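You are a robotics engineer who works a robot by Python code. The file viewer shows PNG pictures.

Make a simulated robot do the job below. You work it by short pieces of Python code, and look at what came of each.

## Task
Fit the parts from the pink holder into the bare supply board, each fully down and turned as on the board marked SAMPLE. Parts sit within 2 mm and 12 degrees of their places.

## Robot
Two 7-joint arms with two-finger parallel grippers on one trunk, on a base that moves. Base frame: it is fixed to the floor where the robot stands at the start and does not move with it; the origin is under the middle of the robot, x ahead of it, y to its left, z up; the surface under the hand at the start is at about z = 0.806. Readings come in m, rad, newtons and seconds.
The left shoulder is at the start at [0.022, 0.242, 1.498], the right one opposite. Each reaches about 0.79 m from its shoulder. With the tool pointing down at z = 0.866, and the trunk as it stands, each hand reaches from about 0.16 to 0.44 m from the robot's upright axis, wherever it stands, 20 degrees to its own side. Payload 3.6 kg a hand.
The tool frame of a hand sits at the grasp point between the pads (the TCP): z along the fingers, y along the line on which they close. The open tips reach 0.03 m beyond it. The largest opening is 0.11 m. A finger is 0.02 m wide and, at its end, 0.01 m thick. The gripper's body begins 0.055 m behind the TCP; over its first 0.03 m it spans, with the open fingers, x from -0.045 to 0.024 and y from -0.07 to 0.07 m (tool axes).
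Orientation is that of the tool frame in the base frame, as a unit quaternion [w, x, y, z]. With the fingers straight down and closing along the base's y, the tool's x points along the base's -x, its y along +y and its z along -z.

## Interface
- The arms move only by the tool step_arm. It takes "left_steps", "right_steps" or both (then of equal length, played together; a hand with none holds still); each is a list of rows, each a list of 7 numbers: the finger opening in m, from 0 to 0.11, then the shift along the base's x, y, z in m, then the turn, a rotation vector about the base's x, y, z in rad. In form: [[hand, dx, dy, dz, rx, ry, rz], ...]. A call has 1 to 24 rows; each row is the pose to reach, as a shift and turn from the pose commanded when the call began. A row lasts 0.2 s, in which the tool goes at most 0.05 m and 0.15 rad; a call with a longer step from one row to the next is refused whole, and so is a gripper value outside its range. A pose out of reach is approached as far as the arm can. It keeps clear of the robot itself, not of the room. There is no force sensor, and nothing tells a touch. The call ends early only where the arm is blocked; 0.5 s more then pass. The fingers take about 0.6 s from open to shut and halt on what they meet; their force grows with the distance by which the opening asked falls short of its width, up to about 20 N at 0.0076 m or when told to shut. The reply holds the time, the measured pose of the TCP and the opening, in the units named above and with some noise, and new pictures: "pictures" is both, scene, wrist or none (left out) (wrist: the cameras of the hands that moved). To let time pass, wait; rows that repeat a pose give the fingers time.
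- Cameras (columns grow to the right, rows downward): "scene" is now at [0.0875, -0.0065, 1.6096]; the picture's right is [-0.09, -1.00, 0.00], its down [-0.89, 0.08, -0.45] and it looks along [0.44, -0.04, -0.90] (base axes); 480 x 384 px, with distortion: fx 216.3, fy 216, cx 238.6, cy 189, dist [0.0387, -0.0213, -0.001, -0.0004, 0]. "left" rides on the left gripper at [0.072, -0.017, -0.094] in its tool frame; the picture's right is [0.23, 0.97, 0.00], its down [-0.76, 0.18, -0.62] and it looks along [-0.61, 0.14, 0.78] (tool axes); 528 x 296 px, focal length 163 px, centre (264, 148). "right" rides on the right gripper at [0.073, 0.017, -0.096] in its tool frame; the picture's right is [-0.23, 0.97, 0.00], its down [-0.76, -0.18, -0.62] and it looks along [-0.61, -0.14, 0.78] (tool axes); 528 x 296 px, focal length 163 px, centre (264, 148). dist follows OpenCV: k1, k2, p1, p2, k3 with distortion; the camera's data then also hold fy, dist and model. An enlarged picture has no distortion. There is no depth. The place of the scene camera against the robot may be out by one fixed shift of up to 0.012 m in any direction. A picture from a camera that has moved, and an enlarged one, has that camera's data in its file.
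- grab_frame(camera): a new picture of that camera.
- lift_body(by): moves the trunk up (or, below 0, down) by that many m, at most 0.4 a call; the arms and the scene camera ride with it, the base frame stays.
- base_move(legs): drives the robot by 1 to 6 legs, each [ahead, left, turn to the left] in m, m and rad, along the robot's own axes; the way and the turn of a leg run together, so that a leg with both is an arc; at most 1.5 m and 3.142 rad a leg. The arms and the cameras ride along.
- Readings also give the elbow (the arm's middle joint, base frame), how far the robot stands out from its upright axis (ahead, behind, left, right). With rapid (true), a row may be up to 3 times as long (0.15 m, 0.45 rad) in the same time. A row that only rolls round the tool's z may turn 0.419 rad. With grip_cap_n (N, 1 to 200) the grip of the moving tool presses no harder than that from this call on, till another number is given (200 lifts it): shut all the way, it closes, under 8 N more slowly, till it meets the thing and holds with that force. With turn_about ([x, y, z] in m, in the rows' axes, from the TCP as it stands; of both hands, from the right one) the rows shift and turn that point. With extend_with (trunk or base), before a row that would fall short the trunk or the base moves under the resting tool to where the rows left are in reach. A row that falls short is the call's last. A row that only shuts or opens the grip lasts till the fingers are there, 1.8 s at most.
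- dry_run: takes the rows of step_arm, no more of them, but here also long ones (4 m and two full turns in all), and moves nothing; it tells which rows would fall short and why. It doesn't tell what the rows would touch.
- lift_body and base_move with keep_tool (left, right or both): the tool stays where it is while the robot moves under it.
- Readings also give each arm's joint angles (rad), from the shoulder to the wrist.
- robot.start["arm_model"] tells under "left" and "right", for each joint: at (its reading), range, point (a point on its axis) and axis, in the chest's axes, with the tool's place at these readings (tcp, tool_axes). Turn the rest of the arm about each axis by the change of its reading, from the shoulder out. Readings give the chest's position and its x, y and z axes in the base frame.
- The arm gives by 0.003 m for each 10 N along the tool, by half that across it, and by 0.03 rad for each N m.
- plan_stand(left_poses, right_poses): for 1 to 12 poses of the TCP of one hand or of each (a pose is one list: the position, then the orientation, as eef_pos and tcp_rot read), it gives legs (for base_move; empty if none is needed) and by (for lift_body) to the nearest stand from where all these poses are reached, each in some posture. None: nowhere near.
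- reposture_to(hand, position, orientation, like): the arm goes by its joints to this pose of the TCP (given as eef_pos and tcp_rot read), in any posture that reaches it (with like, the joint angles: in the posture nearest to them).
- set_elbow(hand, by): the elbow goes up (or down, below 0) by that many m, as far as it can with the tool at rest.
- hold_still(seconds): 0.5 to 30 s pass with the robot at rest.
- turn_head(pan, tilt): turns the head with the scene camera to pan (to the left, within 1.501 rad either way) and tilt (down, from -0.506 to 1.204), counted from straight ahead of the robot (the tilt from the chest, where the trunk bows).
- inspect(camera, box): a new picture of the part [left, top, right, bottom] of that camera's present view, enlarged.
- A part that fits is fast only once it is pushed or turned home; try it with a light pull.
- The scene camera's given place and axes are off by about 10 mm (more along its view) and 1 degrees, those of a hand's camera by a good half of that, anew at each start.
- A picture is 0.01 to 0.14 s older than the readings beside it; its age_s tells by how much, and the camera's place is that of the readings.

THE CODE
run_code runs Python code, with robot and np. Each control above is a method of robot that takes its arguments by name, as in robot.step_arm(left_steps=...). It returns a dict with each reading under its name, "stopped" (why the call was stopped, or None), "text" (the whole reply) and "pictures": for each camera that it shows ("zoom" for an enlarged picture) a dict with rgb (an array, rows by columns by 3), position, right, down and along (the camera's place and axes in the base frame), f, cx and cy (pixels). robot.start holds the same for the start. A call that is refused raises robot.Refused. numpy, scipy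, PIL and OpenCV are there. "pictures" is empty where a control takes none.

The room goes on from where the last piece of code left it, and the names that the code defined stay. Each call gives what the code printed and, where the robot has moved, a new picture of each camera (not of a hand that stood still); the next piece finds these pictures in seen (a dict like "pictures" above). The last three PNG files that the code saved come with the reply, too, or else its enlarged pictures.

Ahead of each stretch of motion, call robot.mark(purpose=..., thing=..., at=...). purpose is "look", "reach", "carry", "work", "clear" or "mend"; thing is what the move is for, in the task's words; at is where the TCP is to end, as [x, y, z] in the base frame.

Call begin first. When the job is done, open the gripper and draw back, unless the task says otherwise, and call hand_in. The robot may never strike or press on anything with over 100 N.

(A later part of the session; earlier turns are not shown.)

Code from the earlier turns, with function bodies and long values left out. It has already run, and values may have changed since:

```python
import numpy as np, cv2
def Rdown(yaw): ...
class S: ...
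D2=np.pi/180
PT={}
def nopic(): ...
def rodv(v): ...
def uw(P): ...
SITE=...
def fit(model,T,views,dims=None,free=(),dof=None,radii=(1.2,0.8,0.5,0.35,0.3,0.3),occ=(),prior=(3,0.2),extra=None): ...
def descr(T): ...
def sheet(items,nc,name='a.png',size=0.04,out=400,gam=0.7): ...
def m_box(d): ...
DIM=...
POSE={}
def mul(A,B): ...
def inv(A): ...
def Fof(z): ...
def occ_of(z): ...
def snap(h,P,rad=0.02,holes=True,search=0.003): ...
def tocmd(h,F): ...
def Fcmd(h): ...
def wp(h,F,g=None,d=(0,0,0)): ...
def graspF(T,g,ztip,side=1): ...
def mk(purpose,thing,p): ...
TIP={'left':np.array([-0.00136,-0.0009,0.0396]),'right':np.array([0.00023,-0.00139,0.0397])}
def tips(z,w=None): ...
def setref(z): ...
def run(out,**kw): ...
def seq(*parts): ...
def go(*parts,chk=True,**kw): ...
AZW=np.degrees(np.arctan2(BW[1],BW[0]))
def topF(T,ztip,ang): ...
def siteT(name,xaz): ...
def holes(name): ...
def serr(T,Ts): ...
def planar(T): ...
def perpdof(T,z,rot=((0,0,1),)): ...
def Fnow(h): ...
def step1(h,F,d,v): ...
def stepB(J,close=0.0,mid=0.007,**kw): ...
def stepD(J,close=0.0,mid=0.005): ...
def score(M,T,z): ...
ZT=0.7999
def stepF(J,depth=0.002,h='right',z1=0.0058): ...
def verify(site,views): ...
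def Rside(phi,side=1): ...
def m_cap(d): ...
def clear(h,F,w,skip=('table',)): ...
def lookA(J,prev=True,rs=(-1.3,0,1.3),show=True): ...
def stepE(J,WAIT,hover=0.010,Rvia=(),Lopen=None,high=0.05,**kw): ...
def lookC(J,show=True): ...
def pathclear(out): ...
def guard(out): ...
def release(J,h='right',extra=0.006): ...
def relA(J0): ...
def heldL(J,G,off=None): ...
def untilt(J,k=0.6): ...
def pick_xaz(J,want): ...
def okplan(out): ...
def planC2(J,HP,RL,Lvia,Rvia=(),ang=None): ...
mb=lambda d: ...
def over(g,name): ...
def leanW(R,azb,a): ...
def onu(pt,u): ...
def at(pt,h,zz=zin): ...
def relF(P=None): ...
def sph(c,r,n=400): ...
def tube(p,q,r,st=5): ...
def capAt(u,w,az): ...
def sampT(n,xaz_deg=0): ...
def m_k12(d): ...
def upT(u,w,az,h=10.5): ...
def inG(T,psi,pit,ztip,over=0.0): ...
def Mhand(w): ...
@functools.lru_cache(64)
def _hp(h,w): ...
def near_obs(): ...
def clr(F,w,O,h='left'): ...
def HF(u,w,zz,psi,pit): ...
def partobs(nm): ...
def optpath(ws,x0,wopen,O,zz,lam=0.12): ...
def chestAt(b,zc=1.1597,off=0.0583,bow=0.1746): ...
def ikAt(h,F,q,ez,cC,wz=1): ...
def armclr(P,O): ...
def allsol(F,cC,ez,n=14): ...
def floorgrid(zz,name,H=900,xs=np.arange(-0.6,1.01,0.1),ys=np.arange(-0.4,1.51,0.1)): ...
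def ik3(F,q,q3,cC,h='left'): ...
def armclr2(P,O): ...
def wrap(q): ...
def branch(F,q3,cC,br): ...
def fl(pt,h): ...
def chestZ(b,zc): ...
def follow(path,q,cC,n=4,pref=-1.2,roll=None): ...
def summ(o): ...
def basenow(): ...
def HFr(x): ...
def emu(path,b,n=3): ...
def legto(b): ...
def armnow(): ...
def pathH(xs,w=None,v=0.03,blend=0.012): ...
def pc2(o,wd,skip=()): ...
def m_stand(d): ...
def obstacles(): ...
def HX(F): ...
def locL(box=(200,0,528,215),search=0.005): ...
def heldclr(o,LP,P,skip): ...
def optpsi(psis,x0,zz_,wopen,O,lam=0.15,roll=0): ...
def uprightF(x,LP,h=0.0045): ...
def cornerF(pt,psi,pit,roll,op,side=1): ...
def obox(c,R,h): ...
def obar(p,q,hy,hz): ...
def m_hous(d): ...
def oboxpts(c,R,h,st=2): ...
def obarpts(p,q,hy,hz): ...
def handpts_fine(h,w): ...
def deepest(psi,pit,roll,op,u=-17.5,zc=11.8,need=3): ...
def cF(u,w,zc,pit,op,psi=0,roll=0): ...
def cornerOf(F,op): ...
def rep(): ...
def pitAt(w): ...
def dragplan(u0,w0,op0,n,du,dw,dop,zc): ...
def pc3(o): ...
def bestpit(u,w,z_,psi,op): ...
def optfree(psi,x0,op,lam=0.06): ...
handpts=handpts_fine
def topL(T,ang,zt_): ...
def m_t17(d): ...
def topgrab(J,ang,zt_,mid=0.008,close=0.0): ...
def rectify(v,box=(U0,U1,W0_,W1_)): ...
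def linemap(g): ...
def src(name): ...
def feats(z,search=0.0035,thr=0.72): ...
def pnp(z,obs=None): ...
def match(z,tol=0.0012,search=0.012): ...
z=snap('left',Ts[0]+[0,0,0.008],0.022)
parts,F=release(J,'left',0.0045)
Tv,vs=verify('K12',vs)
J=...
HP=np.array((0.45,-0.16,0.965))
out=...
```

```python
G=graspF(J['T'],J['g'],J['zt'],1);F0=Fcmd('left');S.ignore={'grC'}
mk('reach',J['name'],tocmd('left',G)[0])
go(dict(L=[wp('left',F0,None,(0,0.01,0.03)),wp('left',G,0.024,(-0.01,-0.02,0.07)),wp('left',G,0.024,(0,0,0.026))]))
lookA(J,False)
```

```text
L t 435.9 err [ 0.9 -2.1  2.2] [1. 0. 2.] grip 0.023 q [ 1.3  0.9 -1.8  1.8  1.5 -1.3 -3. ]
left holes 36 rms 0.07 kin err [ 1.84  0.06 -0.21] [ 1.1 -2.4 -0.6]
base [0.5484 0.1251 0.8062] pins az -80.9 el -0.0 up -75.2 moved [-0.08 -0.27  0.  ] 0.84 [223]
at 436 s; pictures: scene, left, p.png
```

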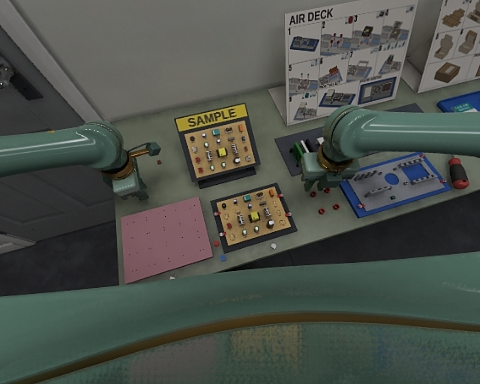

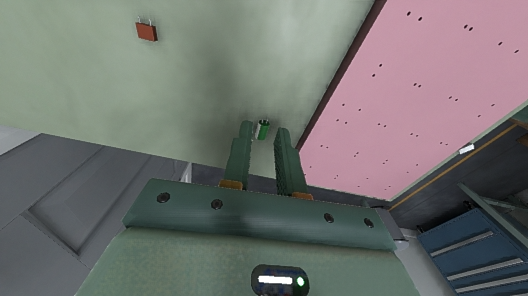

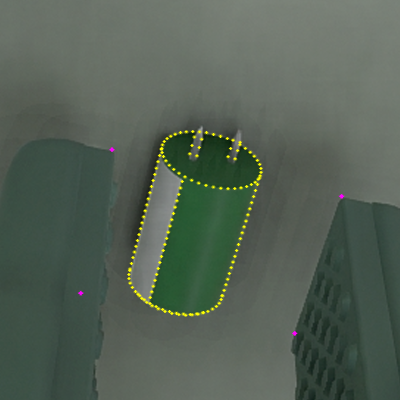

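```python
zf=snap('left',POSE['F1'][0],0.02);Tf,_=fit(m_box,POSE['F1'],[zf],DIM['f1'],dof=planar(POSE['F1']),radii=(1.5,0.8,0.5,0.3));print(descr(Tf),S.fit['inl'],S.fit['n'])
z=stepB(J,mid=0.008)
sheet([dict(z=z,M=J['m'](J['d']),T=J['TB'],pts=tips(z)),dict(z=zf,M=m_box(DIM['f1']),T=Tf)],2,size=0.04,out=450)
```

```text
left holes 36 rms 0.07 kin err [ 1.84  0.06 -0.21] [ 1.1 -2.4 -0.6]
base [0.6649 0.0828 0.8028] pins az -79.3 el -0.0 up 90.0 0.47 [148]
  mid [-1.1  -0.34  7.16]
left hand would fall short: row 2, 3 (row 2: joint 3, 7 at its end (1 is at the shoulder); short by 0.004 m and 0.0 rad; another posture of the arm reaches the last pose; with extend_with the robot looks for a place from which the rows are in reach)
Traceback (most recent call last):
  File "code259", line 2, in <module>
    z=stepB(J,mid=0.008)
RuntimeError: dry run
at 437 s; pictures: scene, left, 5358_zoom.png, 5359_zoom.png, 5360_zoom.png
```

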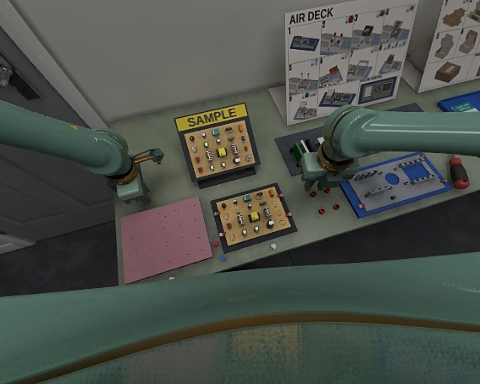

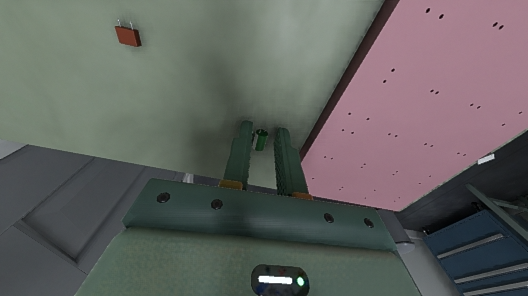

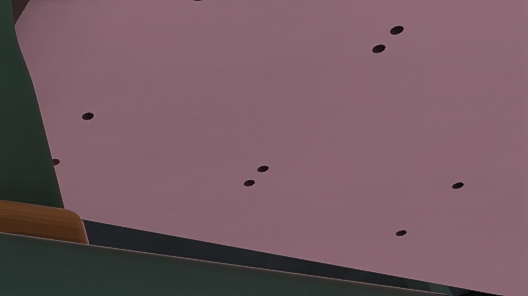

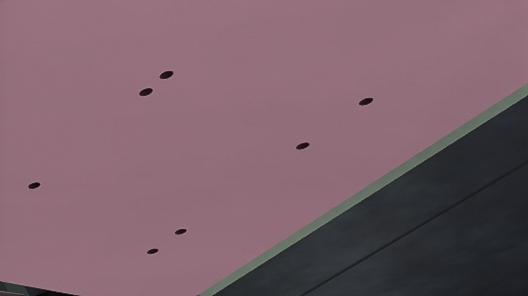

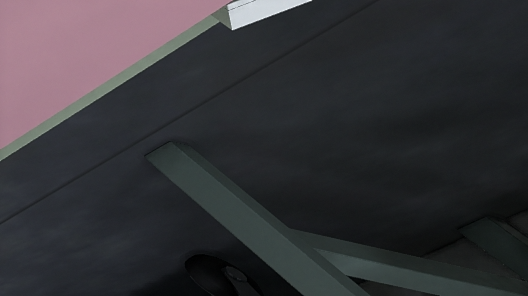

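```python
print(np.round(S.r['left_joints'],3) if 'left_joints' in S.r else [k for k in S.r])
G=graspF(J['T'],J['g'],J['zt'],1)
for a in (1,2,3,4,6):
    Ga=(G[0],rodv([0,0,a*D2])@G[1]);print(a,okplan(seq(dict(L=[wp('left',Ga),wp('left',Ga,None,(0,0,-0.003))],v=0.005))))
```

```text
['stopped', 'text', 't', 'left_eef_pos', 'left_tcp_rot', 'left_grip_width', 'left_joint angles', 'left_elbow', 'right_eef_pos', 'right_tcp_rot', 'right_grip_width', 'right_joint angles', 'right_elbow', 'trunk travel left (down, up)', 'robot x, y, heading', 'stands out', 'chest position', 'chest axes', 'head pan, tilt', 'pictures', 'arm_model', "left joints allow a turn about the tool's z of", "right joints allow a turn about the tool's z of"]
1 (True, 'every row is in reach')
2 (True, 'every row is in reach')
3 (True, 'every row is in reach')
4 (True, 'every row is in reach')
6 (True, 'every row is in reach')
at 437 s; pictures: scene
```

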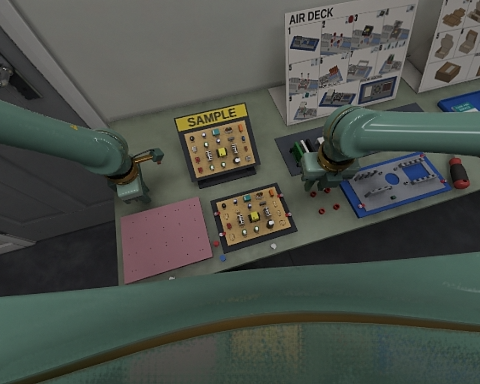

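```python
Ga=(G[0],rodv([0,0,2.5*D2])@G[1])
go(dict(L=[wp('left',Ga)],v=0.005),('grip',{'left':0.0},1))
J['T']=(J['T'][0],rodv([0,0,2.0*D2])@J['T'][1])
z=heldL(J,Ga);print(np.round(S.r['left_joint angles'],2))
sheet([dict(z=z,M=J['m'](J['d']),T=J['TB'],pts=tips(z)),dict(z=zf,M=m_box(DIM['f1']),T=Tf)],2,size=0.04,out=450)
```

```text
L t 438.4 err [0.2 0.4 0.2] [ 3. -2. -2.] grip 0.0111 q [ 1.6  0.6 -2.5  1.7  1.6 -0.8 -3. ]
left holes 34 rms 0.08 kin err [2.41 0.42 0.04] [ 0.5  0.8 -1.2]
F-G [ 0.1  -0.02  0.64]
base [0.5481 0.1259 0.8062] pins az -78.9 el -0.0 up -74.3 0.97 [83]
LP [-3.    0.1  -3.86]
[ 1.63  0.64 -2.45  1.74  1.56 -0.81 -2.99]
at 438 s; pictures: scene, left, a.png
```

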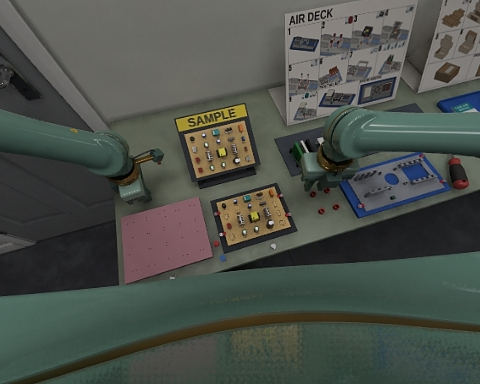

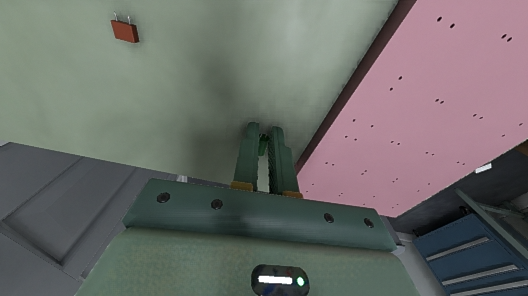

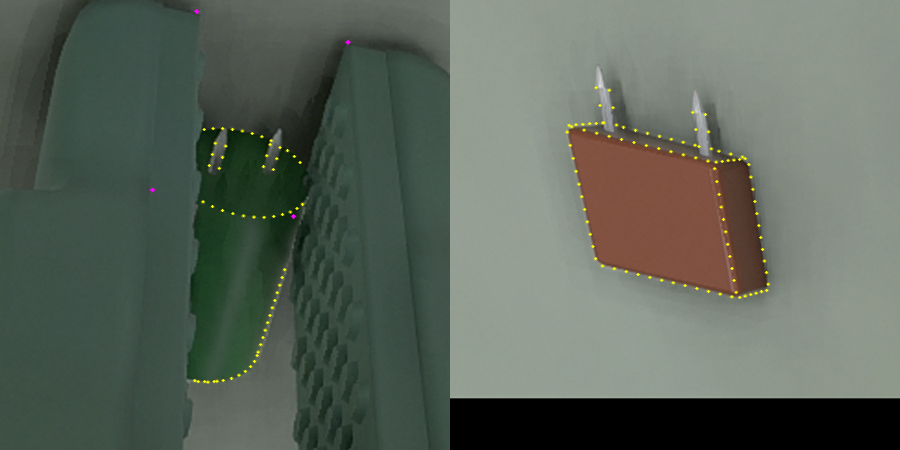

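```python
POSE['F1']=Tf;S.loose=['F1'];J['Rang']=0;J.pop('Raz',None)
F0=Fcmd('left');RL=Rside(276*D2,1)
Lvia=[wp('left',F0,None,(0,0,0.06)),wp('left',((0.50,0.02,0.93),rodv(np.array([np.cos(186*D2),np.sin(186*D2),0])*25*D2)@Rdown(10*D2)))]
Rvia=[wp('right',((0.45,-0.27,0.98),Rdown(262*D2)))]
out=planC2(J,HP,RL,Lvia,Rvia,0);print(okplan(out),len(out['left'][0]));print(pathclear(out))
def handsep(out):
    best=(999,0)
    for i in range(len(out['left'][0])):
        P={}
        for h in out:
            tr=out[h];F=(tr[0][i]+tr[1][i]@TIP[h],tr[1][i]);P[h]=F[0]+np.vstack(list(handpts(h,max(tr[2][i],0.01)).values()))[::3]@F[1].T*1e-3
        from scipy.spatial import cKDTree
        d=cKDTree(P['left']).query(P['right'])[0].min()*1e3;best=min(best,(round(d,1),i))
    return best
print(handsep(out))
```

```text
Traceback (most recent call last):
  File "code262", line 5, in <module>
    out=planC2(J,HP,RL,Lvia,Rvia,0);print(okplan(out),len(out['left'][0]));print(pathclear(out))
                                          ~~~~~~^^^^^
AttributeError: 'tuple' object has no attribute 'values'
at 438 s; pictures: none, as the robot has not moved
```

```python
print([type(o) for o in out]);out,FL=out[0],out[1]
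print(okplan(out),len(out['left'][0]));print(pathclear(out))
from scipy.spatial import cKDTree
def handsep(out):
    best=(999,0)
    for i in range(len(out['left'][0])):
        P={}
        for h in out:
            tr=out[h];F=(tr[0][i]+tr[1][i]@TIP[h],tr[1][i]);P[h]=F[0]+np.vstack(list(handpts(h,max(tr[2][i],0.01)).values()))[::3]@F[1].T*1e-3
        d=cKDTree(P['left']).query(P['right'])[0].min()*1e3;best=min(best,(round(d,1),i))
    return best
print(handsep(out))
```

```text
[<class 'dict'>, <class 'tuple'>, <class 'tuple'>, <class 'tuple'>]
(True, 'every row is in reach') 29
{('left', 'fingers'): (93.8, 'F1', 0), ('left', 'body'): (80.4, 'holder', 0), ('left', 'camera'): (46.1, 'holder', 28), ('right', 'fingers'): (68.4, 'screw', 0), ('right', 'body'): (133.3, 'Q19', 0), ('right', 'camera'): (197.9, 'table', 0)}
(24.5, 26)
at 438 s; pictures: scene
```

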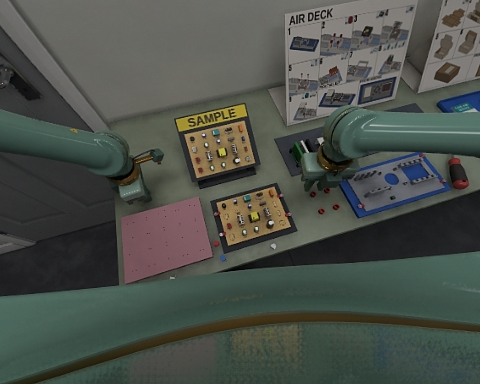

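```python
mk('carry',J['name']+', upright to the right hand',tocmd('left',FL)[0]);guard(out);run(out);lookC(J)
```

```text
L t 445.1 err [ 0.9 -1.  -1.3] [-1.  3. -0.] grip 0.0111 q [ 0.3  0.6 -1.   1.9  2.5 -0.4 -1.8]
R t 445.1 err [-0.1  0.4  2.2] [ 2.  7. -0.] grip 0.0236 q [ 1.7  0.3 -1.8  2.1  2.  -1.6  2.3]
right holes 54 rms 0.04 kin err [-0.61 -1.41 -0.17] [1.2 1.5 0.1]
in L: moved [ 0.03 -0.05 -0.08] [ 1. -5.  0.] 0.95 [87]
in R+S: moved [-0.25 -1.13 -0.57] 0.83 [236, 56] tilt [-2. -4.] holes 78 [(224, 0.6), (222, 0.2), (222, 1.1), (218, -0.3), (218, 1.6)]
at 445 s; pictures: scene, right, left, a.png
```

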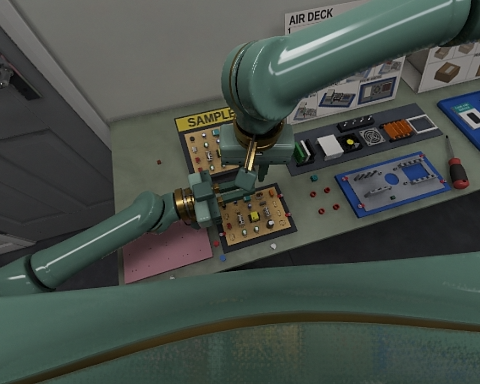

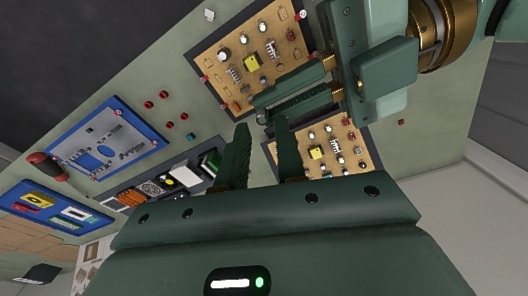

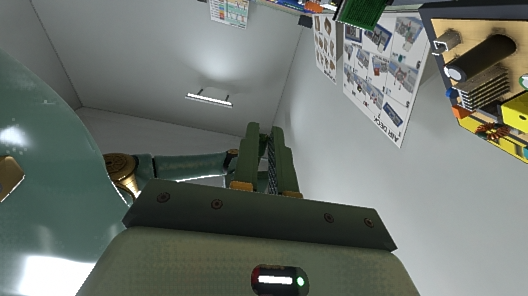

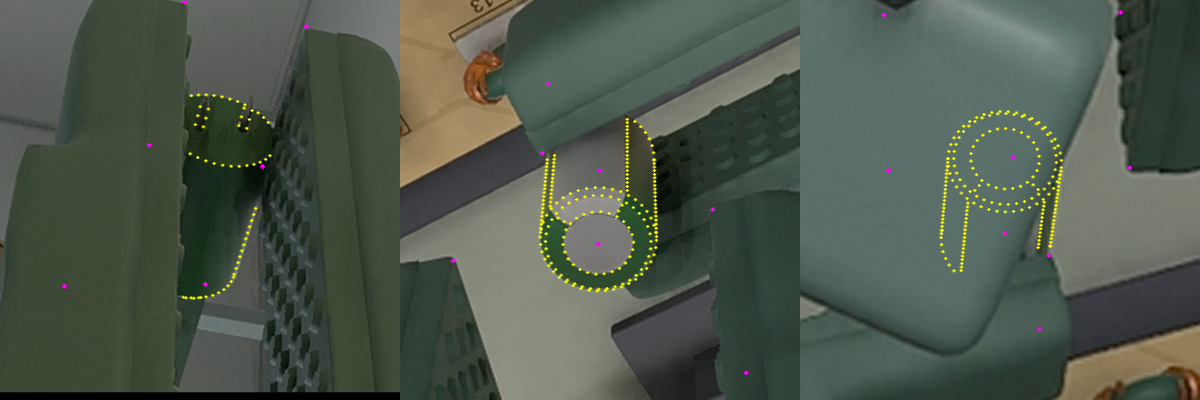

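```python
J['Rz']=9.5
stepD(J,mid=0.006)
print(S.r['right_grip_width'],S.r['left_grip_width'])
sheet([dict(z=J['zD'],M=J['m'](J['d']),T=J['TD'],pts=tips(J['zD']))],1,size=0.045,out=550)
Ts=siteT('C16',J['xaz']);GR=mul(Ts,inv(S.RP));print(clear('right',GR,0.018,('table','board')))
```

```text
mid [-0.61  0.47  6.46]
R t 447.2 err [-0.2 -2.4 -0.9] [-0. -9.  0.] grip 0.0112 q [ 1.7  0.3 -1.9  2.1  1.9 -1.6  2.3]
right holes 57 rms 0.04 kin err [-1.11 -1.1   0.19] [ 0.8  0.4 -0.2]
F-G [-0.19 -0.17  0.04]
RP [ 0.01 -0.18  9.57] 0.7 [147]
0.0112 0.0111
{'fingers': [(9.9, 'Q18'), (10.2, 'C11')], 'body': [(68.4, 'T17')], 'camera': [(116.4, 'C14')]}
at 447 s; pictures: scene, right, left, a.png
```

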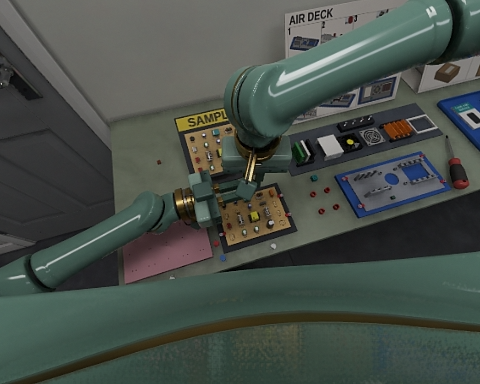

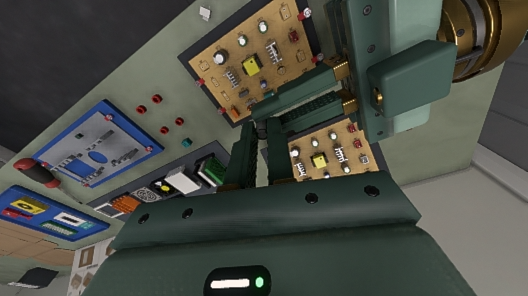

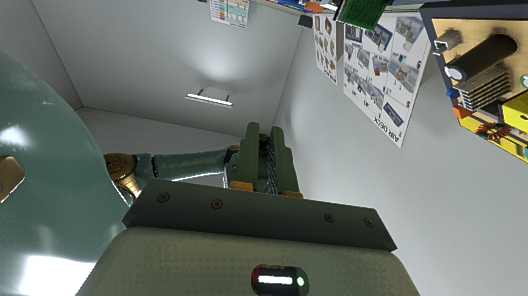

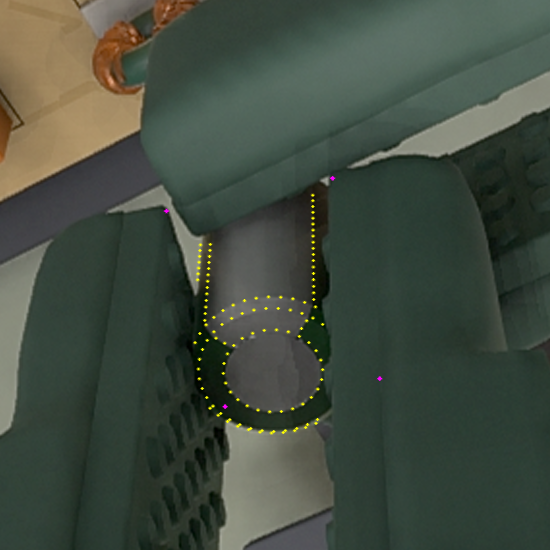

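```python
S.ignore={'C16'}
WAIT=((0.51,0.05,0.86),Rdown(160*D2))
T=stepE(J,WAIT,hover=0.011,Lopen=0.022,tilts=(0,),sigt=0.01)
```

```text
via -15 0 R final az 186.22984479742553 [(9.9, 'Q18'), (10.6, 'T17')]
L t 452.6 err [-0.2  0.7 -1.3] [2. 2. 4.] grip 0.0231 q [ 0.9  0.7 -1.3  2.   1.6 -1.9  1.5]
R t 452.6 err [-0.3 -0.3  0.4] [ 1.  9. -3.] grip 0.0112 q [ 1.3  0.2 -2.   1.8  1.6 -1.5  1.9]
right holes 75 rms 0.08 kin err [-0.03 -1.31 -0.12] [ 2.2  0.2 -0.9]
left holes 40 rms 0.08 kin err [-0.48 -1.33  0.71] [-1.7  0.9 -0.3]
fit 0.42 0.85 [194, 11] moved [ 0.04  0.01 -0.32] [-0.  9.  9.] best [(130, 0.3, 9), (128, -0.1, 7), (120, -0.6, 5)]
site err mm [-0.05  0.96 10.59] rot mrad [ -1. -17.   6.] RP [-0.03 -0.18  9.89]
at 453 s; pictures: scene, right, left, a.png
```

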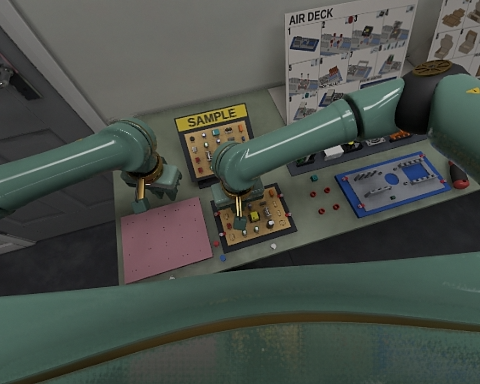

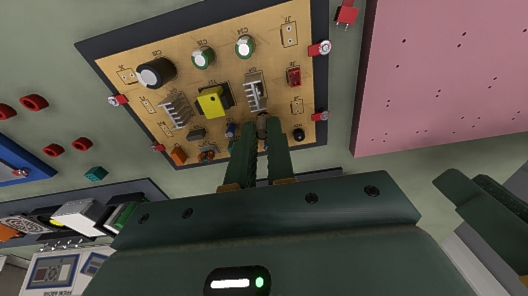

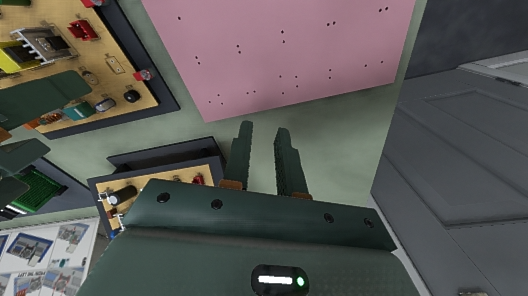

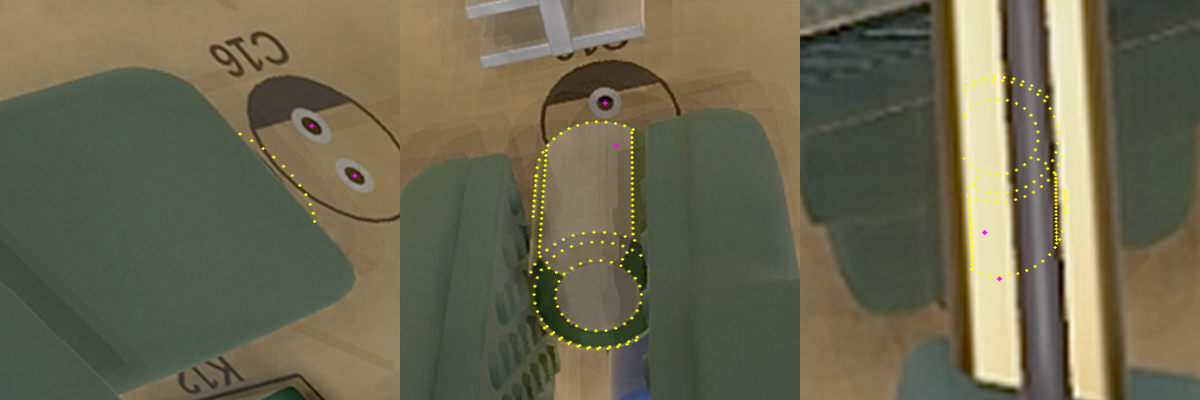

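```python
zr=S.zr;F=Fof(zr);T0=mul(F,J['RP'])
T,_=fit(J['m'],T0,[zr],J['d'],dof=perpdof(T0,zr,([0,0,1.],)) ,radii=(0.6,0.4,0.3),prior=(0.6,0.02));print('moved',((T[0]-T0[0])*1e3).round(2),S.fit['inl'],S.fit['n'])
S.RP=mul(inv(F),T);print(S.RP[0]*1e3,serr(T,J['Ts']))
ok=stepF(J);print(ok)
z=snap('right',J['Ts'][0]+[0,0,0.008],0.022);T=mul(Fof(z),S.RP)
sheet([dict(z=z,M=J['m'](J['d']),T=T,pts=holes('C16'))],1,size=0.045,out=550,gam=0.6)
```

```text
moved [-0.02  0.03 -0.01] 0.82 [195]
[ 0.03066909 -0.14915229  9.58162862] site err mm [ 0.01  0.93 10.9 ] rot mrad [-1. -8.  4.]
    site err mm [-0.31 -0.1   5.34] rot mrad [2. 1. 4.]
    site err mm [ 0.26 -0.67  3.45] rot mrad [2. 1. 4.]
NOT IN
False
right holes 71 rms 0.07 kin err [-0.26 -2.23  0.29] [ 1.   0.5 -0.1]
at 454 s; pictures: scene, right, a.png
```

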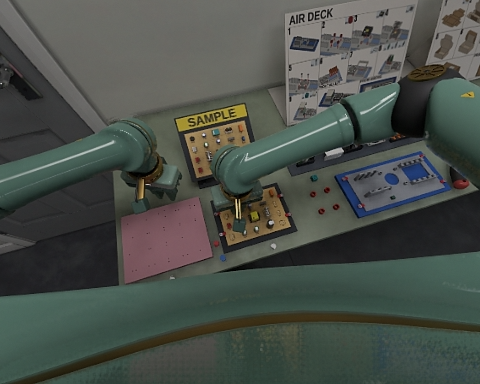

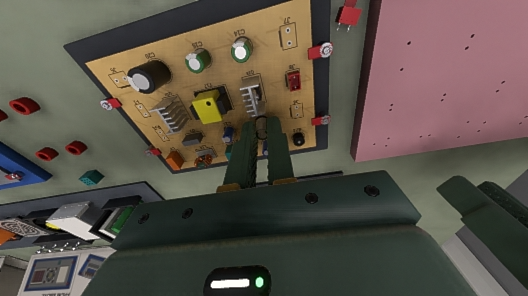

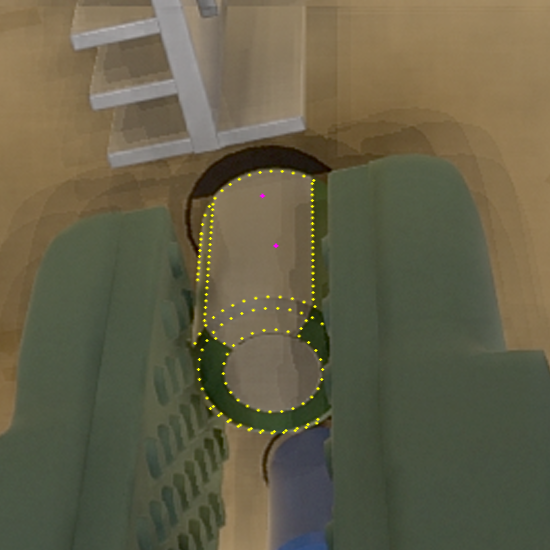

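```python
Ts=J['Ts'];GR=mul(Ts,inv(S.RP));F=Fof(z);c=Fcmd('right');print('cmd-GR',((c[0]-GR[0])*1e3).round(2),'F-GR',((F[0]-GR[0])*1e3).round(2))
tgt=np.r_[c[0][:2]-0.9*(F[0]-GR[0])[:2],GR[0][2]+0.0015]
step1('right',(tgt,GR[1]),(0,0,0),0.002);F=Fnow('right');print(serr(mul(F,S.RP),Ts),((F[0]-Fcmd('right')[0])*1e3).round(2));nopic()
```

```text
cmd-GR [0. 0. 2.] F-GR [-0.36  0.66  3.47]
site err mm [ 0.24 -0.69  3.45] rot mrad [2. 0. 4.] [-0.64  1.27  1.95]
at 454 s; pictures: scene, a.png
```

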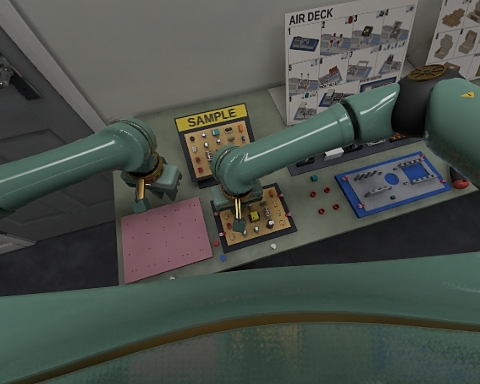

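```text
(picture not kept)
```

```python
mk('mend','green capacitor pins over the holes of C16',tocmd('right',GR)[0])
aim=GR[0]+Ts[1]@np.array([-0.3,0.25,0])*1e-3
step1('right',(aim,GR[1]),(0,0,0.0052),0.003);F=Fnow('right');print(serr(mul(F,S.RP),Ts),((F[0]-Fcmd('right')[0])*1e3).round(2))
zl=snap('left',Ts[0]+[0,0,0.008],0.022);zr=snap('right',Ts[0]+[0,0,0.008],0.022);T=mul(Fof(zr),S.RP)
sheet([dict(z=z,M=J['m'](J['d']),T=T,pts=holes('C16'),cen=T[0]) for z in (zl,zr)],2,size=0.03,out=550,gam=0.6)
```

```text
site err mm [-0.25 -0.79  5.  ] rot mrad [2. 1. 4.] [-0.17  1.04 -0.2 ]
left holes 35 rms 0.08 kin err [-0.49 -1.31  0.68] [-1.7  1.1 -0.3]
right holes 72 rms 0.07 kin err [ 0.2  -1.92 -0.79] [ 0.9  0.6 -0.2]
at 455 s; pictures: scene, a.png
```

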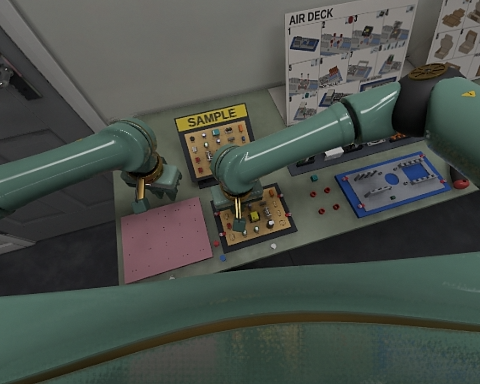

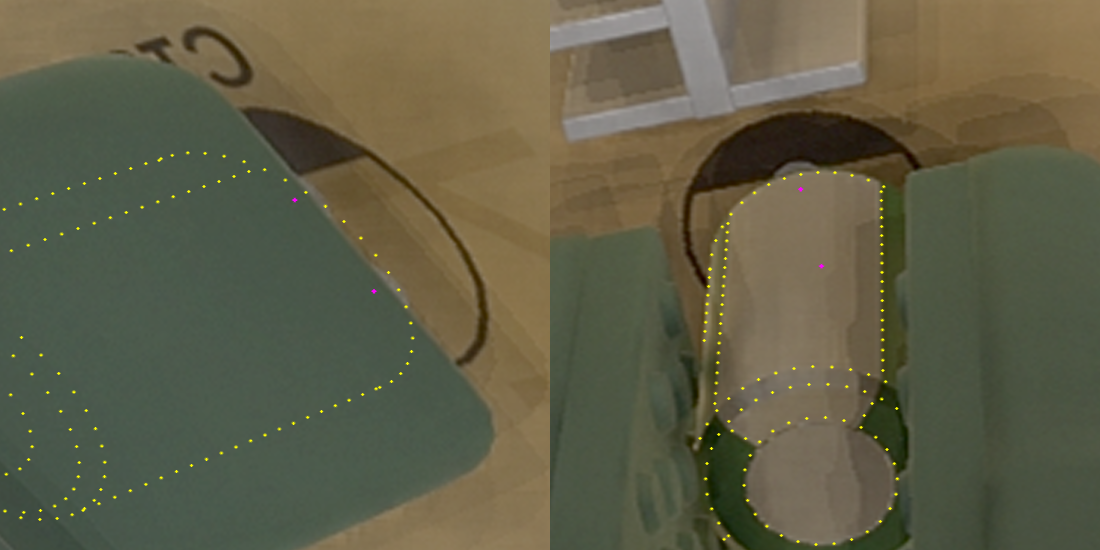

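```python
aim=GR[0]+Ts[1]@np.array([-0.3,0.95,0])*1e-3
step1('right',(aim,GR[1]),(0,0,0.0050),0.003);F=Fnow('right');print(serr(mul(F,S.RP),Ts),((F[0]-Fcmd('right')[0])*1e3).round(2));nopic()
```

```text
site err mm [-0.44  0.3   4.73] rot mrad [2. 1. 4.] [ 0.06  0.68 -0.27]
at 456 s; pictures: scene, a.png
```

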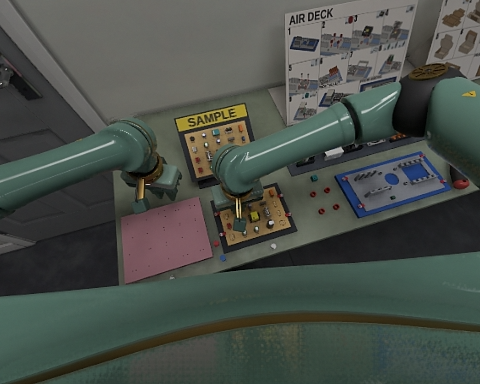

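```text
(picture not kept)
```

```python
mk('work','press green capacitor into C16',tocmd('right',GR)[0])
aim=GR[0]+Ts[1]@np.array([-0.45,0.65,0])*1e-3
step1('right',(aim,GR[1]),(0,0,0.0012),0.002);F=Fnow('right');print(serr(mul(F,S.RP),Ts),((F[0]-Fcmd('right')[0])*1e3).round(2));nopic()
```

```text
site err mm [-0.47 -0.19  1.04] rot mrad [3. 2. 4.] [-0.09  0.86 -0.16]
at 456 s; pictures: scene, right, a.png
```

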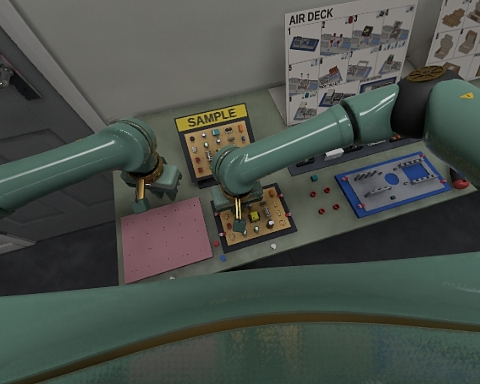

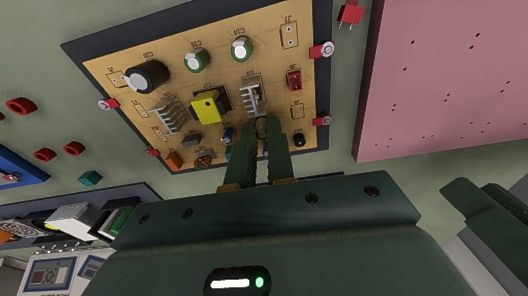

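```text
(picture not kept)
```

```python
step1('right',(aim,GR[1]),(0,0,-0.0028),0.003);F=Fnow('right');print(serr(mul(F,S.RP),Ts),((F[0]-Fcmd('right')[0])*1e3).round(2));J['Fp']=F
z=snap('right',J['Ts'][0]+[0,0,0.008],0.022);T=mul(Fof(z),S.RP)
sheet([dict(z=z,M=J['m'](J['d']),T=T,pts=holes('C16'))],1,size=0.045,out=550,gam=0.6)
```

```text
site err mm [-1.09 -0.2  -1.02] rot mrad [2. 1. 3.] [0.53 0.94 1.78]
right holes 70 rms 0.08 kin err [-0.68 -1.53  0.69] [ 0.   2.3 -0.7]
at 457 s; pictures: scene, a.png
```

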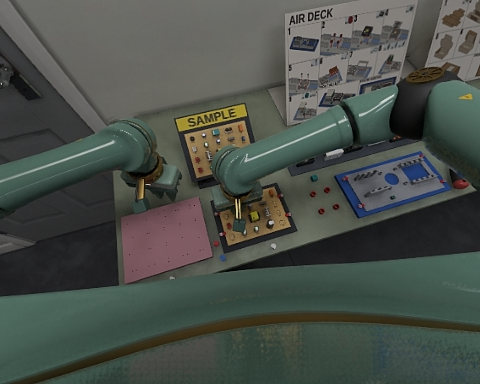

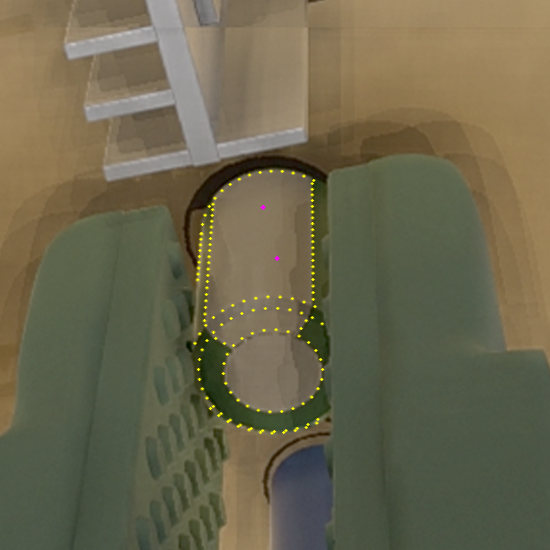

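```python
relA(J)
sheet([dict(z=z,M=J['m'](J['d']),T=S.Tprev) for z in S.vprev],2,size=0.045,out=450,gam=0.6)
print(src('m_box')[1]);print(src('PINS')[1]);print(SITE['F1'],[uw(PT['F1_%d'%i]) for i in (0,1)])
print([(n,lo,hi) for n,T_,lo,hi in obstacles() if n in('screw','clip','post') or 'clip' in n])
```

```text
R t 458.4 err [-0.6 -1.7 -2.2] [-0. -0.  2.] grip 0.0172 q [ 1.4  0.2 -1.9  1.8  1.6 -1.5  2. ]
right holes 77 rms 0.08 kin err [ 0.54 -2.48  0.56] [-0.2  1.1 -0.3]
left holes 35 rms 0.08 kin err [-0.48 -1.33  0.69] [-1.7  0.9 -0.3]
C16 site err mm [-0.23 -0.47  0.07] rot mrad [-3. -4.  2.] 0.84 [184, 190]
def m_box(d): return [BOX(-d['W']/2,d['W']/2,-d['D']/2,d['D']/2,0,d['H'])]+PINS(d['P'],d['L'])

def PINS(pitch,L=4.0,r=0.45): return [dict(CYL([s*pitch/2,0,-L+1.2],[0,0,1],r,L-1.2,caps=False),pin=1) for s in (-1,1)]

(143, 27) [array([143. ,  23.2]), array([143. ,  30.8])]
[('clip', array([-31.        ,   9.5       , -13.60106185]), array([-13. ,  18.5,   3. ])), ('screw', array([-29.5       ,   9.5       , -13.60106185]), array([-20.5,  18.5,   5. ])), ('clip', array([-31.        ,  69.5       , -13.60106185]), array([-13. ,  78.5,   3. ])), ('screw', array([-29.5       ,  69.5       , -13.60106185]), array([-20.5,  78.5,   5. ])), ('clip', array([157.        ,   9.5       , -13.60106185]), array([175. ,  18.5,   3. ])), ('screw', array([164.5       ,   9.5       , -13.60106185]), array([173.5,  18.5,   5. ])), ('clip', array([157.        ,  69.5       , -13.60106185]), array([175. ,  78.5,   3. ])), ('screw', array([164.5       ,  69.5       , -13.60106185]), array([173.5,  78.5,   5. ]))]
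at 458 s; pictures: scene, right, a.png
```

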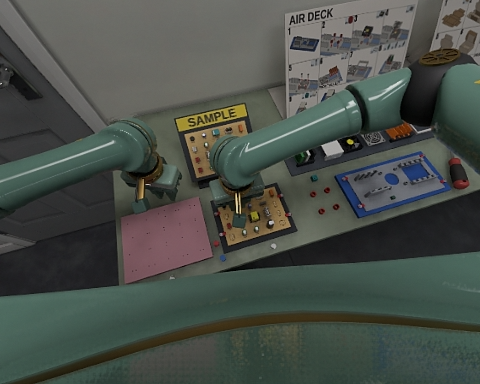

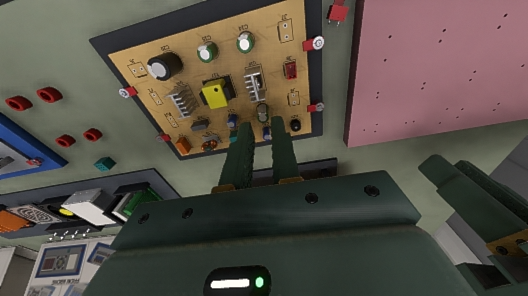

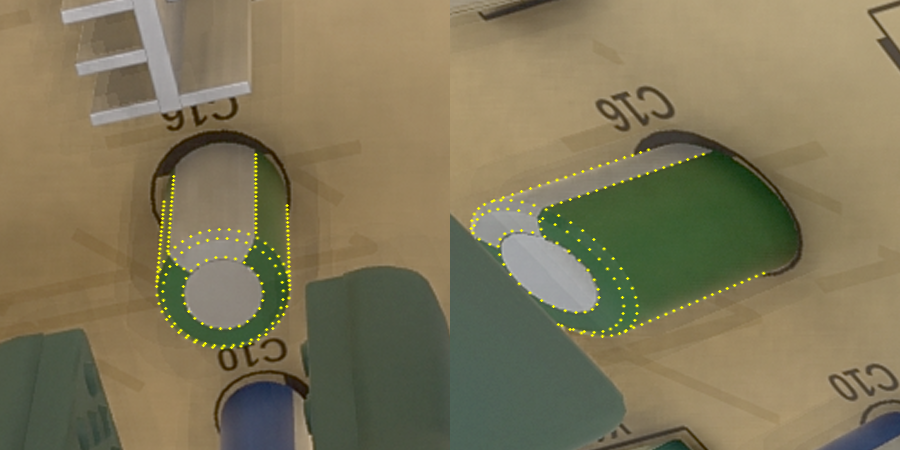

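```python
J=JF=dict(name='fuse',m=m_box,d=DIM['f1'],T=POSE['F1'],g=4.5,zt=ZT+0.0007,top=10,side=-1,Rang=0,Lopen=0.022,Ropen=0.015,Rz=5.7,site='F1',xaz=AZW,size=0.035)
G=graspF(J['T'],J['g'],J['zt'],-1);S.ignore={'F1','C16'}
mk('reach',J['name'],tocmd('left',G)[0])
go(dict(L=[wp('left',G,0.022,(-0.02,0,0.05)),wp('left',G,0.022,(0,0,0.022))]))
lookA(J,False)
z=J['zA'];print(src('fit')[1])
```

```text
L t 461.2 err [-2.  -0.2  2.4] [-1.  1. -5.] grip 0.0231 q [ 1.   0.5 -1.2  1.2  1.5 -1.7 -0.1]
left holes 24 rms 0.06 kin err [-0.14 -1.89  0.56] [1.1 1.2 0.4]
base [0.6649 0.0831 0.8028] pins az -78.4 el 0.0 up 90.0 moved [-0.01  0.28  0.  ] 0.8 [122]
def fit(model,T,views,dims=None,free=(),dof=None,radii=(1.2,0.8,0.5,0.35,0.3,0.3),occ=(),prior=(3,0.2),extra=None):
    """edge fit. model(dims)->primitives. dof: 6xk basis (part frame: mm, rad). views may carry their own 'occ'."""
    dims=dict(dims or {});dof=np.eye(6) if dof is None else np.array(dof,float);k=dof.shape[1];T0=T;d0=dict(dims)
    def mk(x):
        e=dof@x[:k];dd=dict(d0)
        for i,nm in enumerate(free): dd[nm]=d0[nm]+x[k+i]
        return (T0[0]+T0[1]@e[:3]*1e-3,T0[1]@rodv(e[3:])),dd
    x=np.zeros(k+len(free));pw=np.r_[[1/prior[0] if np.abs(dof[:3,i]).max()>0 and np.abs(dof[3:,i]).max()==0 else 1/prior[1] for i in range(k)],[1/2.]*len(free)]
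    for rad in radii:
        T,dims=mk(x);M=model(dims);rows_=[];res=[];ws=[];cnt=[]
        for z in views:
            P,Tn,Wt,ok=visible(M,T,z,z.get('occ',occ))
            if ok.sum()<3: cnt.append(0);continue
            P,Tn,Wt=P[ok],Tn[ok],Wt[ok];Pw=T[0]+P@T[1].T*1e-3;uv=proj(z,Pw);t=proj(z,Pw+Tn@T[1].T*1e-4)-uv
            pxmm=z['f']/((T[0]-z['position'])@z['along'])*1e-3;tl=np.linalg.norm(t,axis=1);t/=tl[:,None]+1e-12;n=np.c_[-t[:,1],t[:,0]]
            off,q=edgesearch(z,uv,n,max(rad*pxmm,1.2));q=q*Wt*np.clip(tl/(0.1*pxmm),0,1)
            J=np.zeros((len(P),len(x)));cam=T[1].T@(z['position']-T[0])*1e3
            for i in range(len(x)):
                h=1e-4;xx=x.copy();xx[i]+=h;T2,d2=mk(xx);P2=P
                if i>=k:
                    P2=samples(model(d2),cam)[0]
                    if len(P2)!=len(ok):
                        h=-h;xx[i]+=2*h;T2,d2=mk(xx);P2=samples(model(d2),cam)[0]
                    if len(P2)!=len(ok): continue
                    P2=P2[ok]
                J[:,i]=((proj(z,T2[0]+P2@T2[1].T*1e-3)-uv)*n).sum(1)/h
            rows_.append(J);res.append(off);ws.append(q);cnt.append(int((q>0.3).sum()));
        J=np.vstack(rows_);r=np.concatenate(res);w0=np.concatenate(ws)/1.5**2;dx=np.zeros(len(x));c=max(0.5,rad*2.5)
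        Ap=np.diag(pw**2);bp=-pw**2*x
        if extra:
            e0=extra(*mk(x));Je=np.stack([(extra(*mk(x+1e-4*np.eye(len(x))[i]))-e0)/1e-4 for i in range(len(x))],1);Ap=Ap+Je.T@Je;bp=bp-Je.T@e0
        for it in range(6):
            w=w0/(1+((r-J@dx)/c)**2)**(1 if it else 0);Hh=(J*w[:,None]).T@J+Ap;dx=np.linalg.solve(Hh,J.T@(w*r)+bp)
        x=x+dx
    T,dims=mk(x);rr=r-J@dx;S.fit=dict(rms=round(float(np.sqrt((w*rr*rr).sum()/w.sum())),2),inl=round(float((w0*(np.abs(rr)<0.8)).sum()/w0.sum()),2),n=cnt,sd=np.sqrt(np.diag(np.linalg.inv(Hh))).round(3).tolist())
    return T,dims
at 461 s; pictures: scene, left, p.png
```

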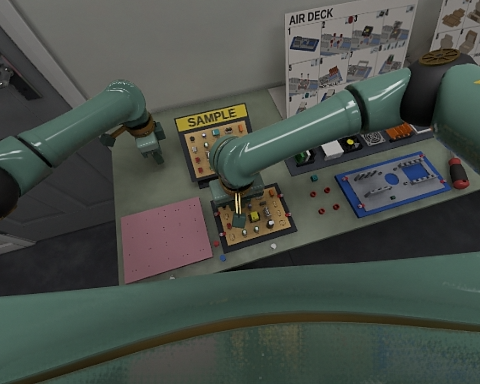

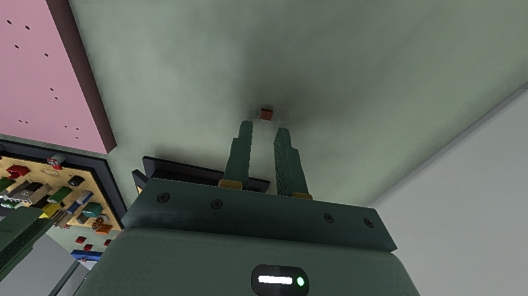

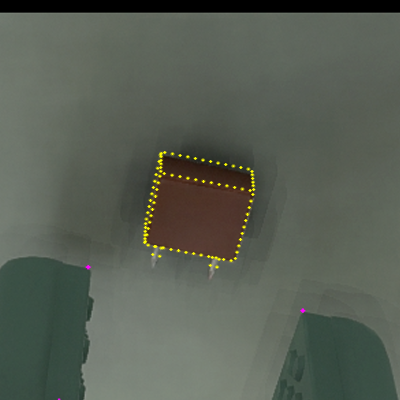

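```python
zA=J['zA'];best=[]
for D_ in (5.0,5.5,6.0):
  for H_ in (9.0,9.6,10.2):
    d=dict(DIM['f1'],D=D_,H=H_);T0=(np.r_[J['T'][0][:2],ZT+D_/2*1e-3],J['T'][1])
    T,dd=fit(m_box,T0,[zA,zf],d,free=('W','D','H'),dof=np.eye(6)[:,[0,1,2,4]],radii=(0.6,0.4,0.3,0.3));f=S.fit
    best.append((score(m_box(dd),T,zA)+score(m_box(dd),T,zf),T,dd,f))
best.sort(key=lambda b:-b[0])
for b in best[:4]: print(round(b[0],1),descr(b[1]),{k:round(v,2) for k,v in b[2].items()},b[3]['inl'],round((b[1][0][2]-ZT)*1e3-b[2]['D']/2,2))
T,dd=best[0][1:3]
sheet([dict(z=z,M=m_box(dd),T=T) for z in (zA,zf)]+[dict(z=z,M=None,T=T) for z in (zA,zf)],2,size=0.026,out=500,gam=0.55)
```

```text
208.3 base [0.6649 0.0829 0.8028] pins az -79.1 el 0.0 up 90.0 {'W': 11.78, 'D': 5.15, 'H': 9.86, 'P': 7.6, 'L': 4.5} 0.87 0.33
208.2 base [0.6649 0.0829 0.8028] pins az -79.1 el 0.0 up 90.0 {'W': 11.78, 'D': 5.15, 'H': 9.86, 'P': 7.6, 'L': 4.5} 0.87 0.33
207.9 base [0.6649 0.0829 0.8028] pins az -79.1 el 0.0 up 90.0 {'W': 11.78, 'D': 5.16, 'H': 9.85, 'P': 7.6, 'L': 4.5} 0.88 0.33
207.9 base [0.6649 0.0829 0.8028] pins az -79.1 el 0.0 up 90.0 {'W': 11.78, 'D': 5.15, 'H': 9.86, 'P': 7.6, 'L': 4.5} 0.87 0.33
at 461 s; pictures: a.png
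```

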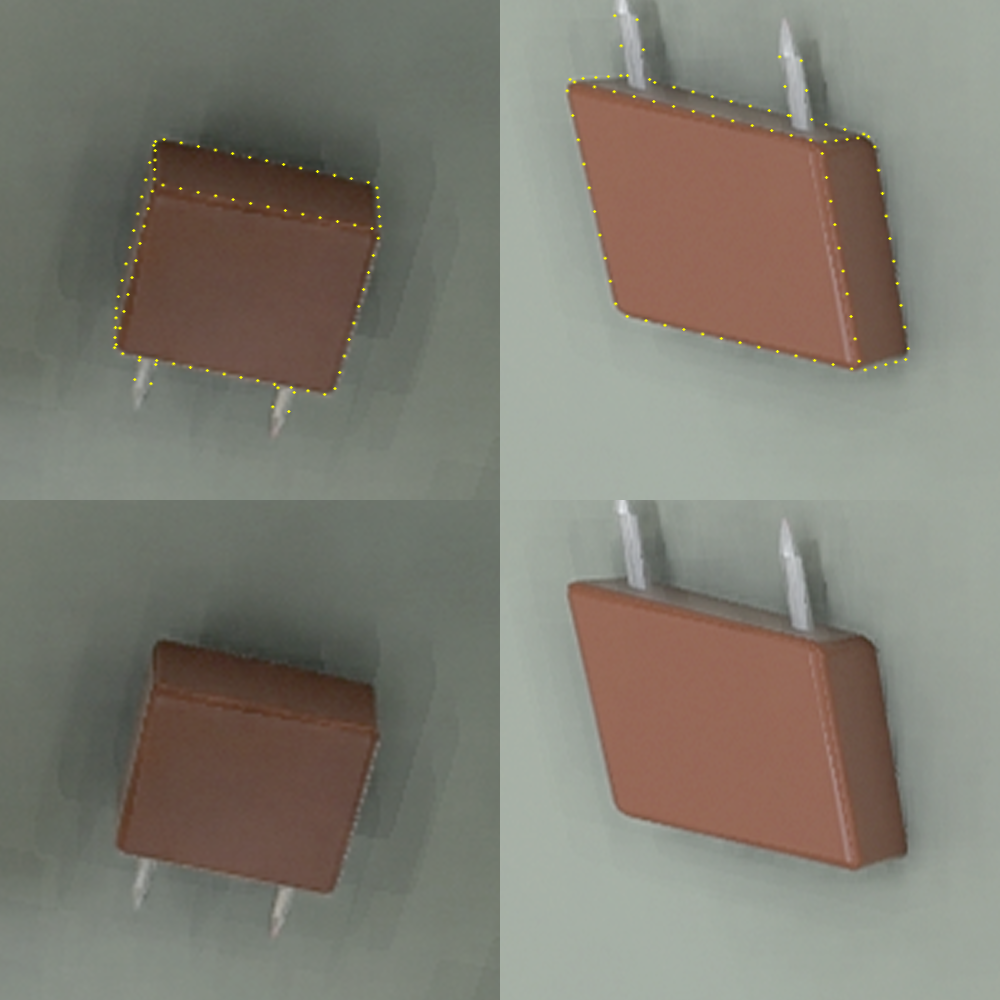

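```python
DIM['f1'].update(W=11.75,D=5.25,H=9.86);J['T']=T;J['d']=DIM['f1']
z=stepB(J,mid=0.008)
sheet([dict(z=z,M=J['m'](J['d']),T=J['TB'],pts=tips(z))],1,size=0.035,out=550,gam=0.55)
```

```text
mid [ 0.32 -0.8   7.55]
L t 463.4 err [ 0.4  0.1 -0.6] [8. 6. 2.] grip 0.0107 q [ 1.   0.5 -1.2  1.1  1.5 -1.6 -0.2]
F-G [ 0.54  0.87 -0.98]
base [0.6654 0.0836 0.8028] pins az -79.1 el 0.0 up 90.0 0.81 [99]
LP [ 5.01 -0.03 -3.15]
at 463 s; pictures: scene, left, a.png
```

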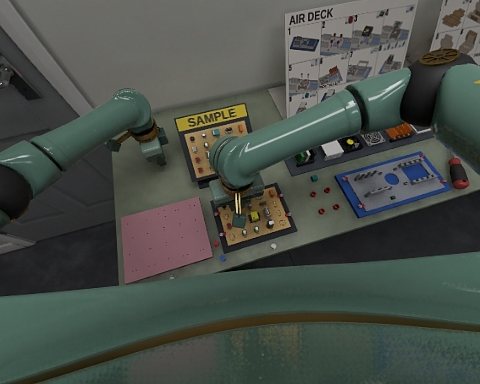

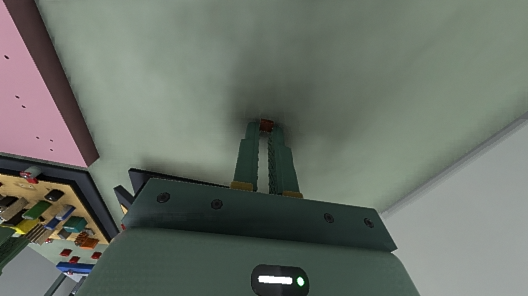

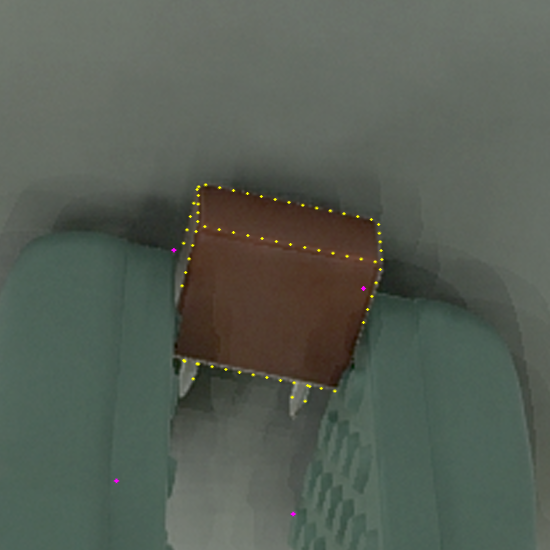

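```python
G=graspF(J['T'],J['g'],J['zt'],-1)
z=heldL(J,G,off=np.array([-0.14,-1.89,0.56])*1e-3);S.loose=[]
F0=Fcmd('left');RL=Rside(276*D2,-1);FR0=Fcmd('right')
Lvia=[wp('left',F0,None,(0,0,0.06)),wp('left',((0.53,0.03,0.93),rodv(np.array([np.cos(186*D2),np.sin(186*D2),0])*35*D2)@Rdown(10*D2)))]
for ang in (0,180):
    Tp=RL@J['LP'][1];x=Tp@[np.cos(ang*D2),np.sin(ang*D2),0];az=np.degrees(np.arctan2(x[1],x[0]))%360;print(ang,az)
    if abs(az-186)<20: J['Rang']=ang
Rvia=[wp('right',FR0,None,(0,-0.01,0.05)),wp('right',((0.45,-0.19,0.99),Rdown(186*D2)))]
out,FL,*_=planC2(J,HP,RL,Lvia,Rvia,J['Rang']);print(okplan(out),len(out['left'][0]));print(pathclear(out));print(handsep(out));nopic()
```

```text
F-G [ 0.4  -1.02 -0.42]
base [0.6654 0.0814 0.8028] pins az -78.9 el 0.0 up 90.0 0.84 [99]
LP [ 4.69  0.05 -2.6 ]
0 6.023297593549684
180 186.02329759354967
(True, 'every row is in reach') 30
{('left', 'fingers'): (48.4, 'panel', 7), ('left', 'body'): (30.5, 'panel', 0), ('left', 'camera'): (117.9, 'panel', 0), ('right', 'fingers'): (17.7, 'T17', 0), ('right', 'body'): (98.3, 'T17', 0), ('right', 'camera'): (145.8, 'C14', 0)}
(16.8, 29)
at 463 s; pictures: scene, a.png
```

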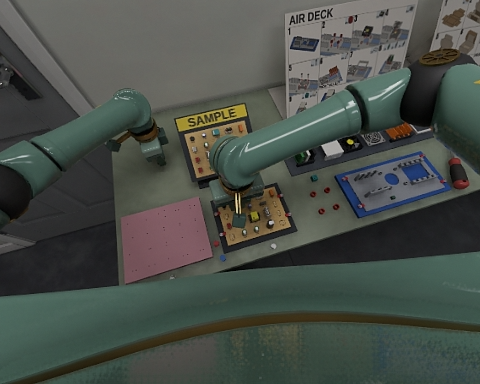

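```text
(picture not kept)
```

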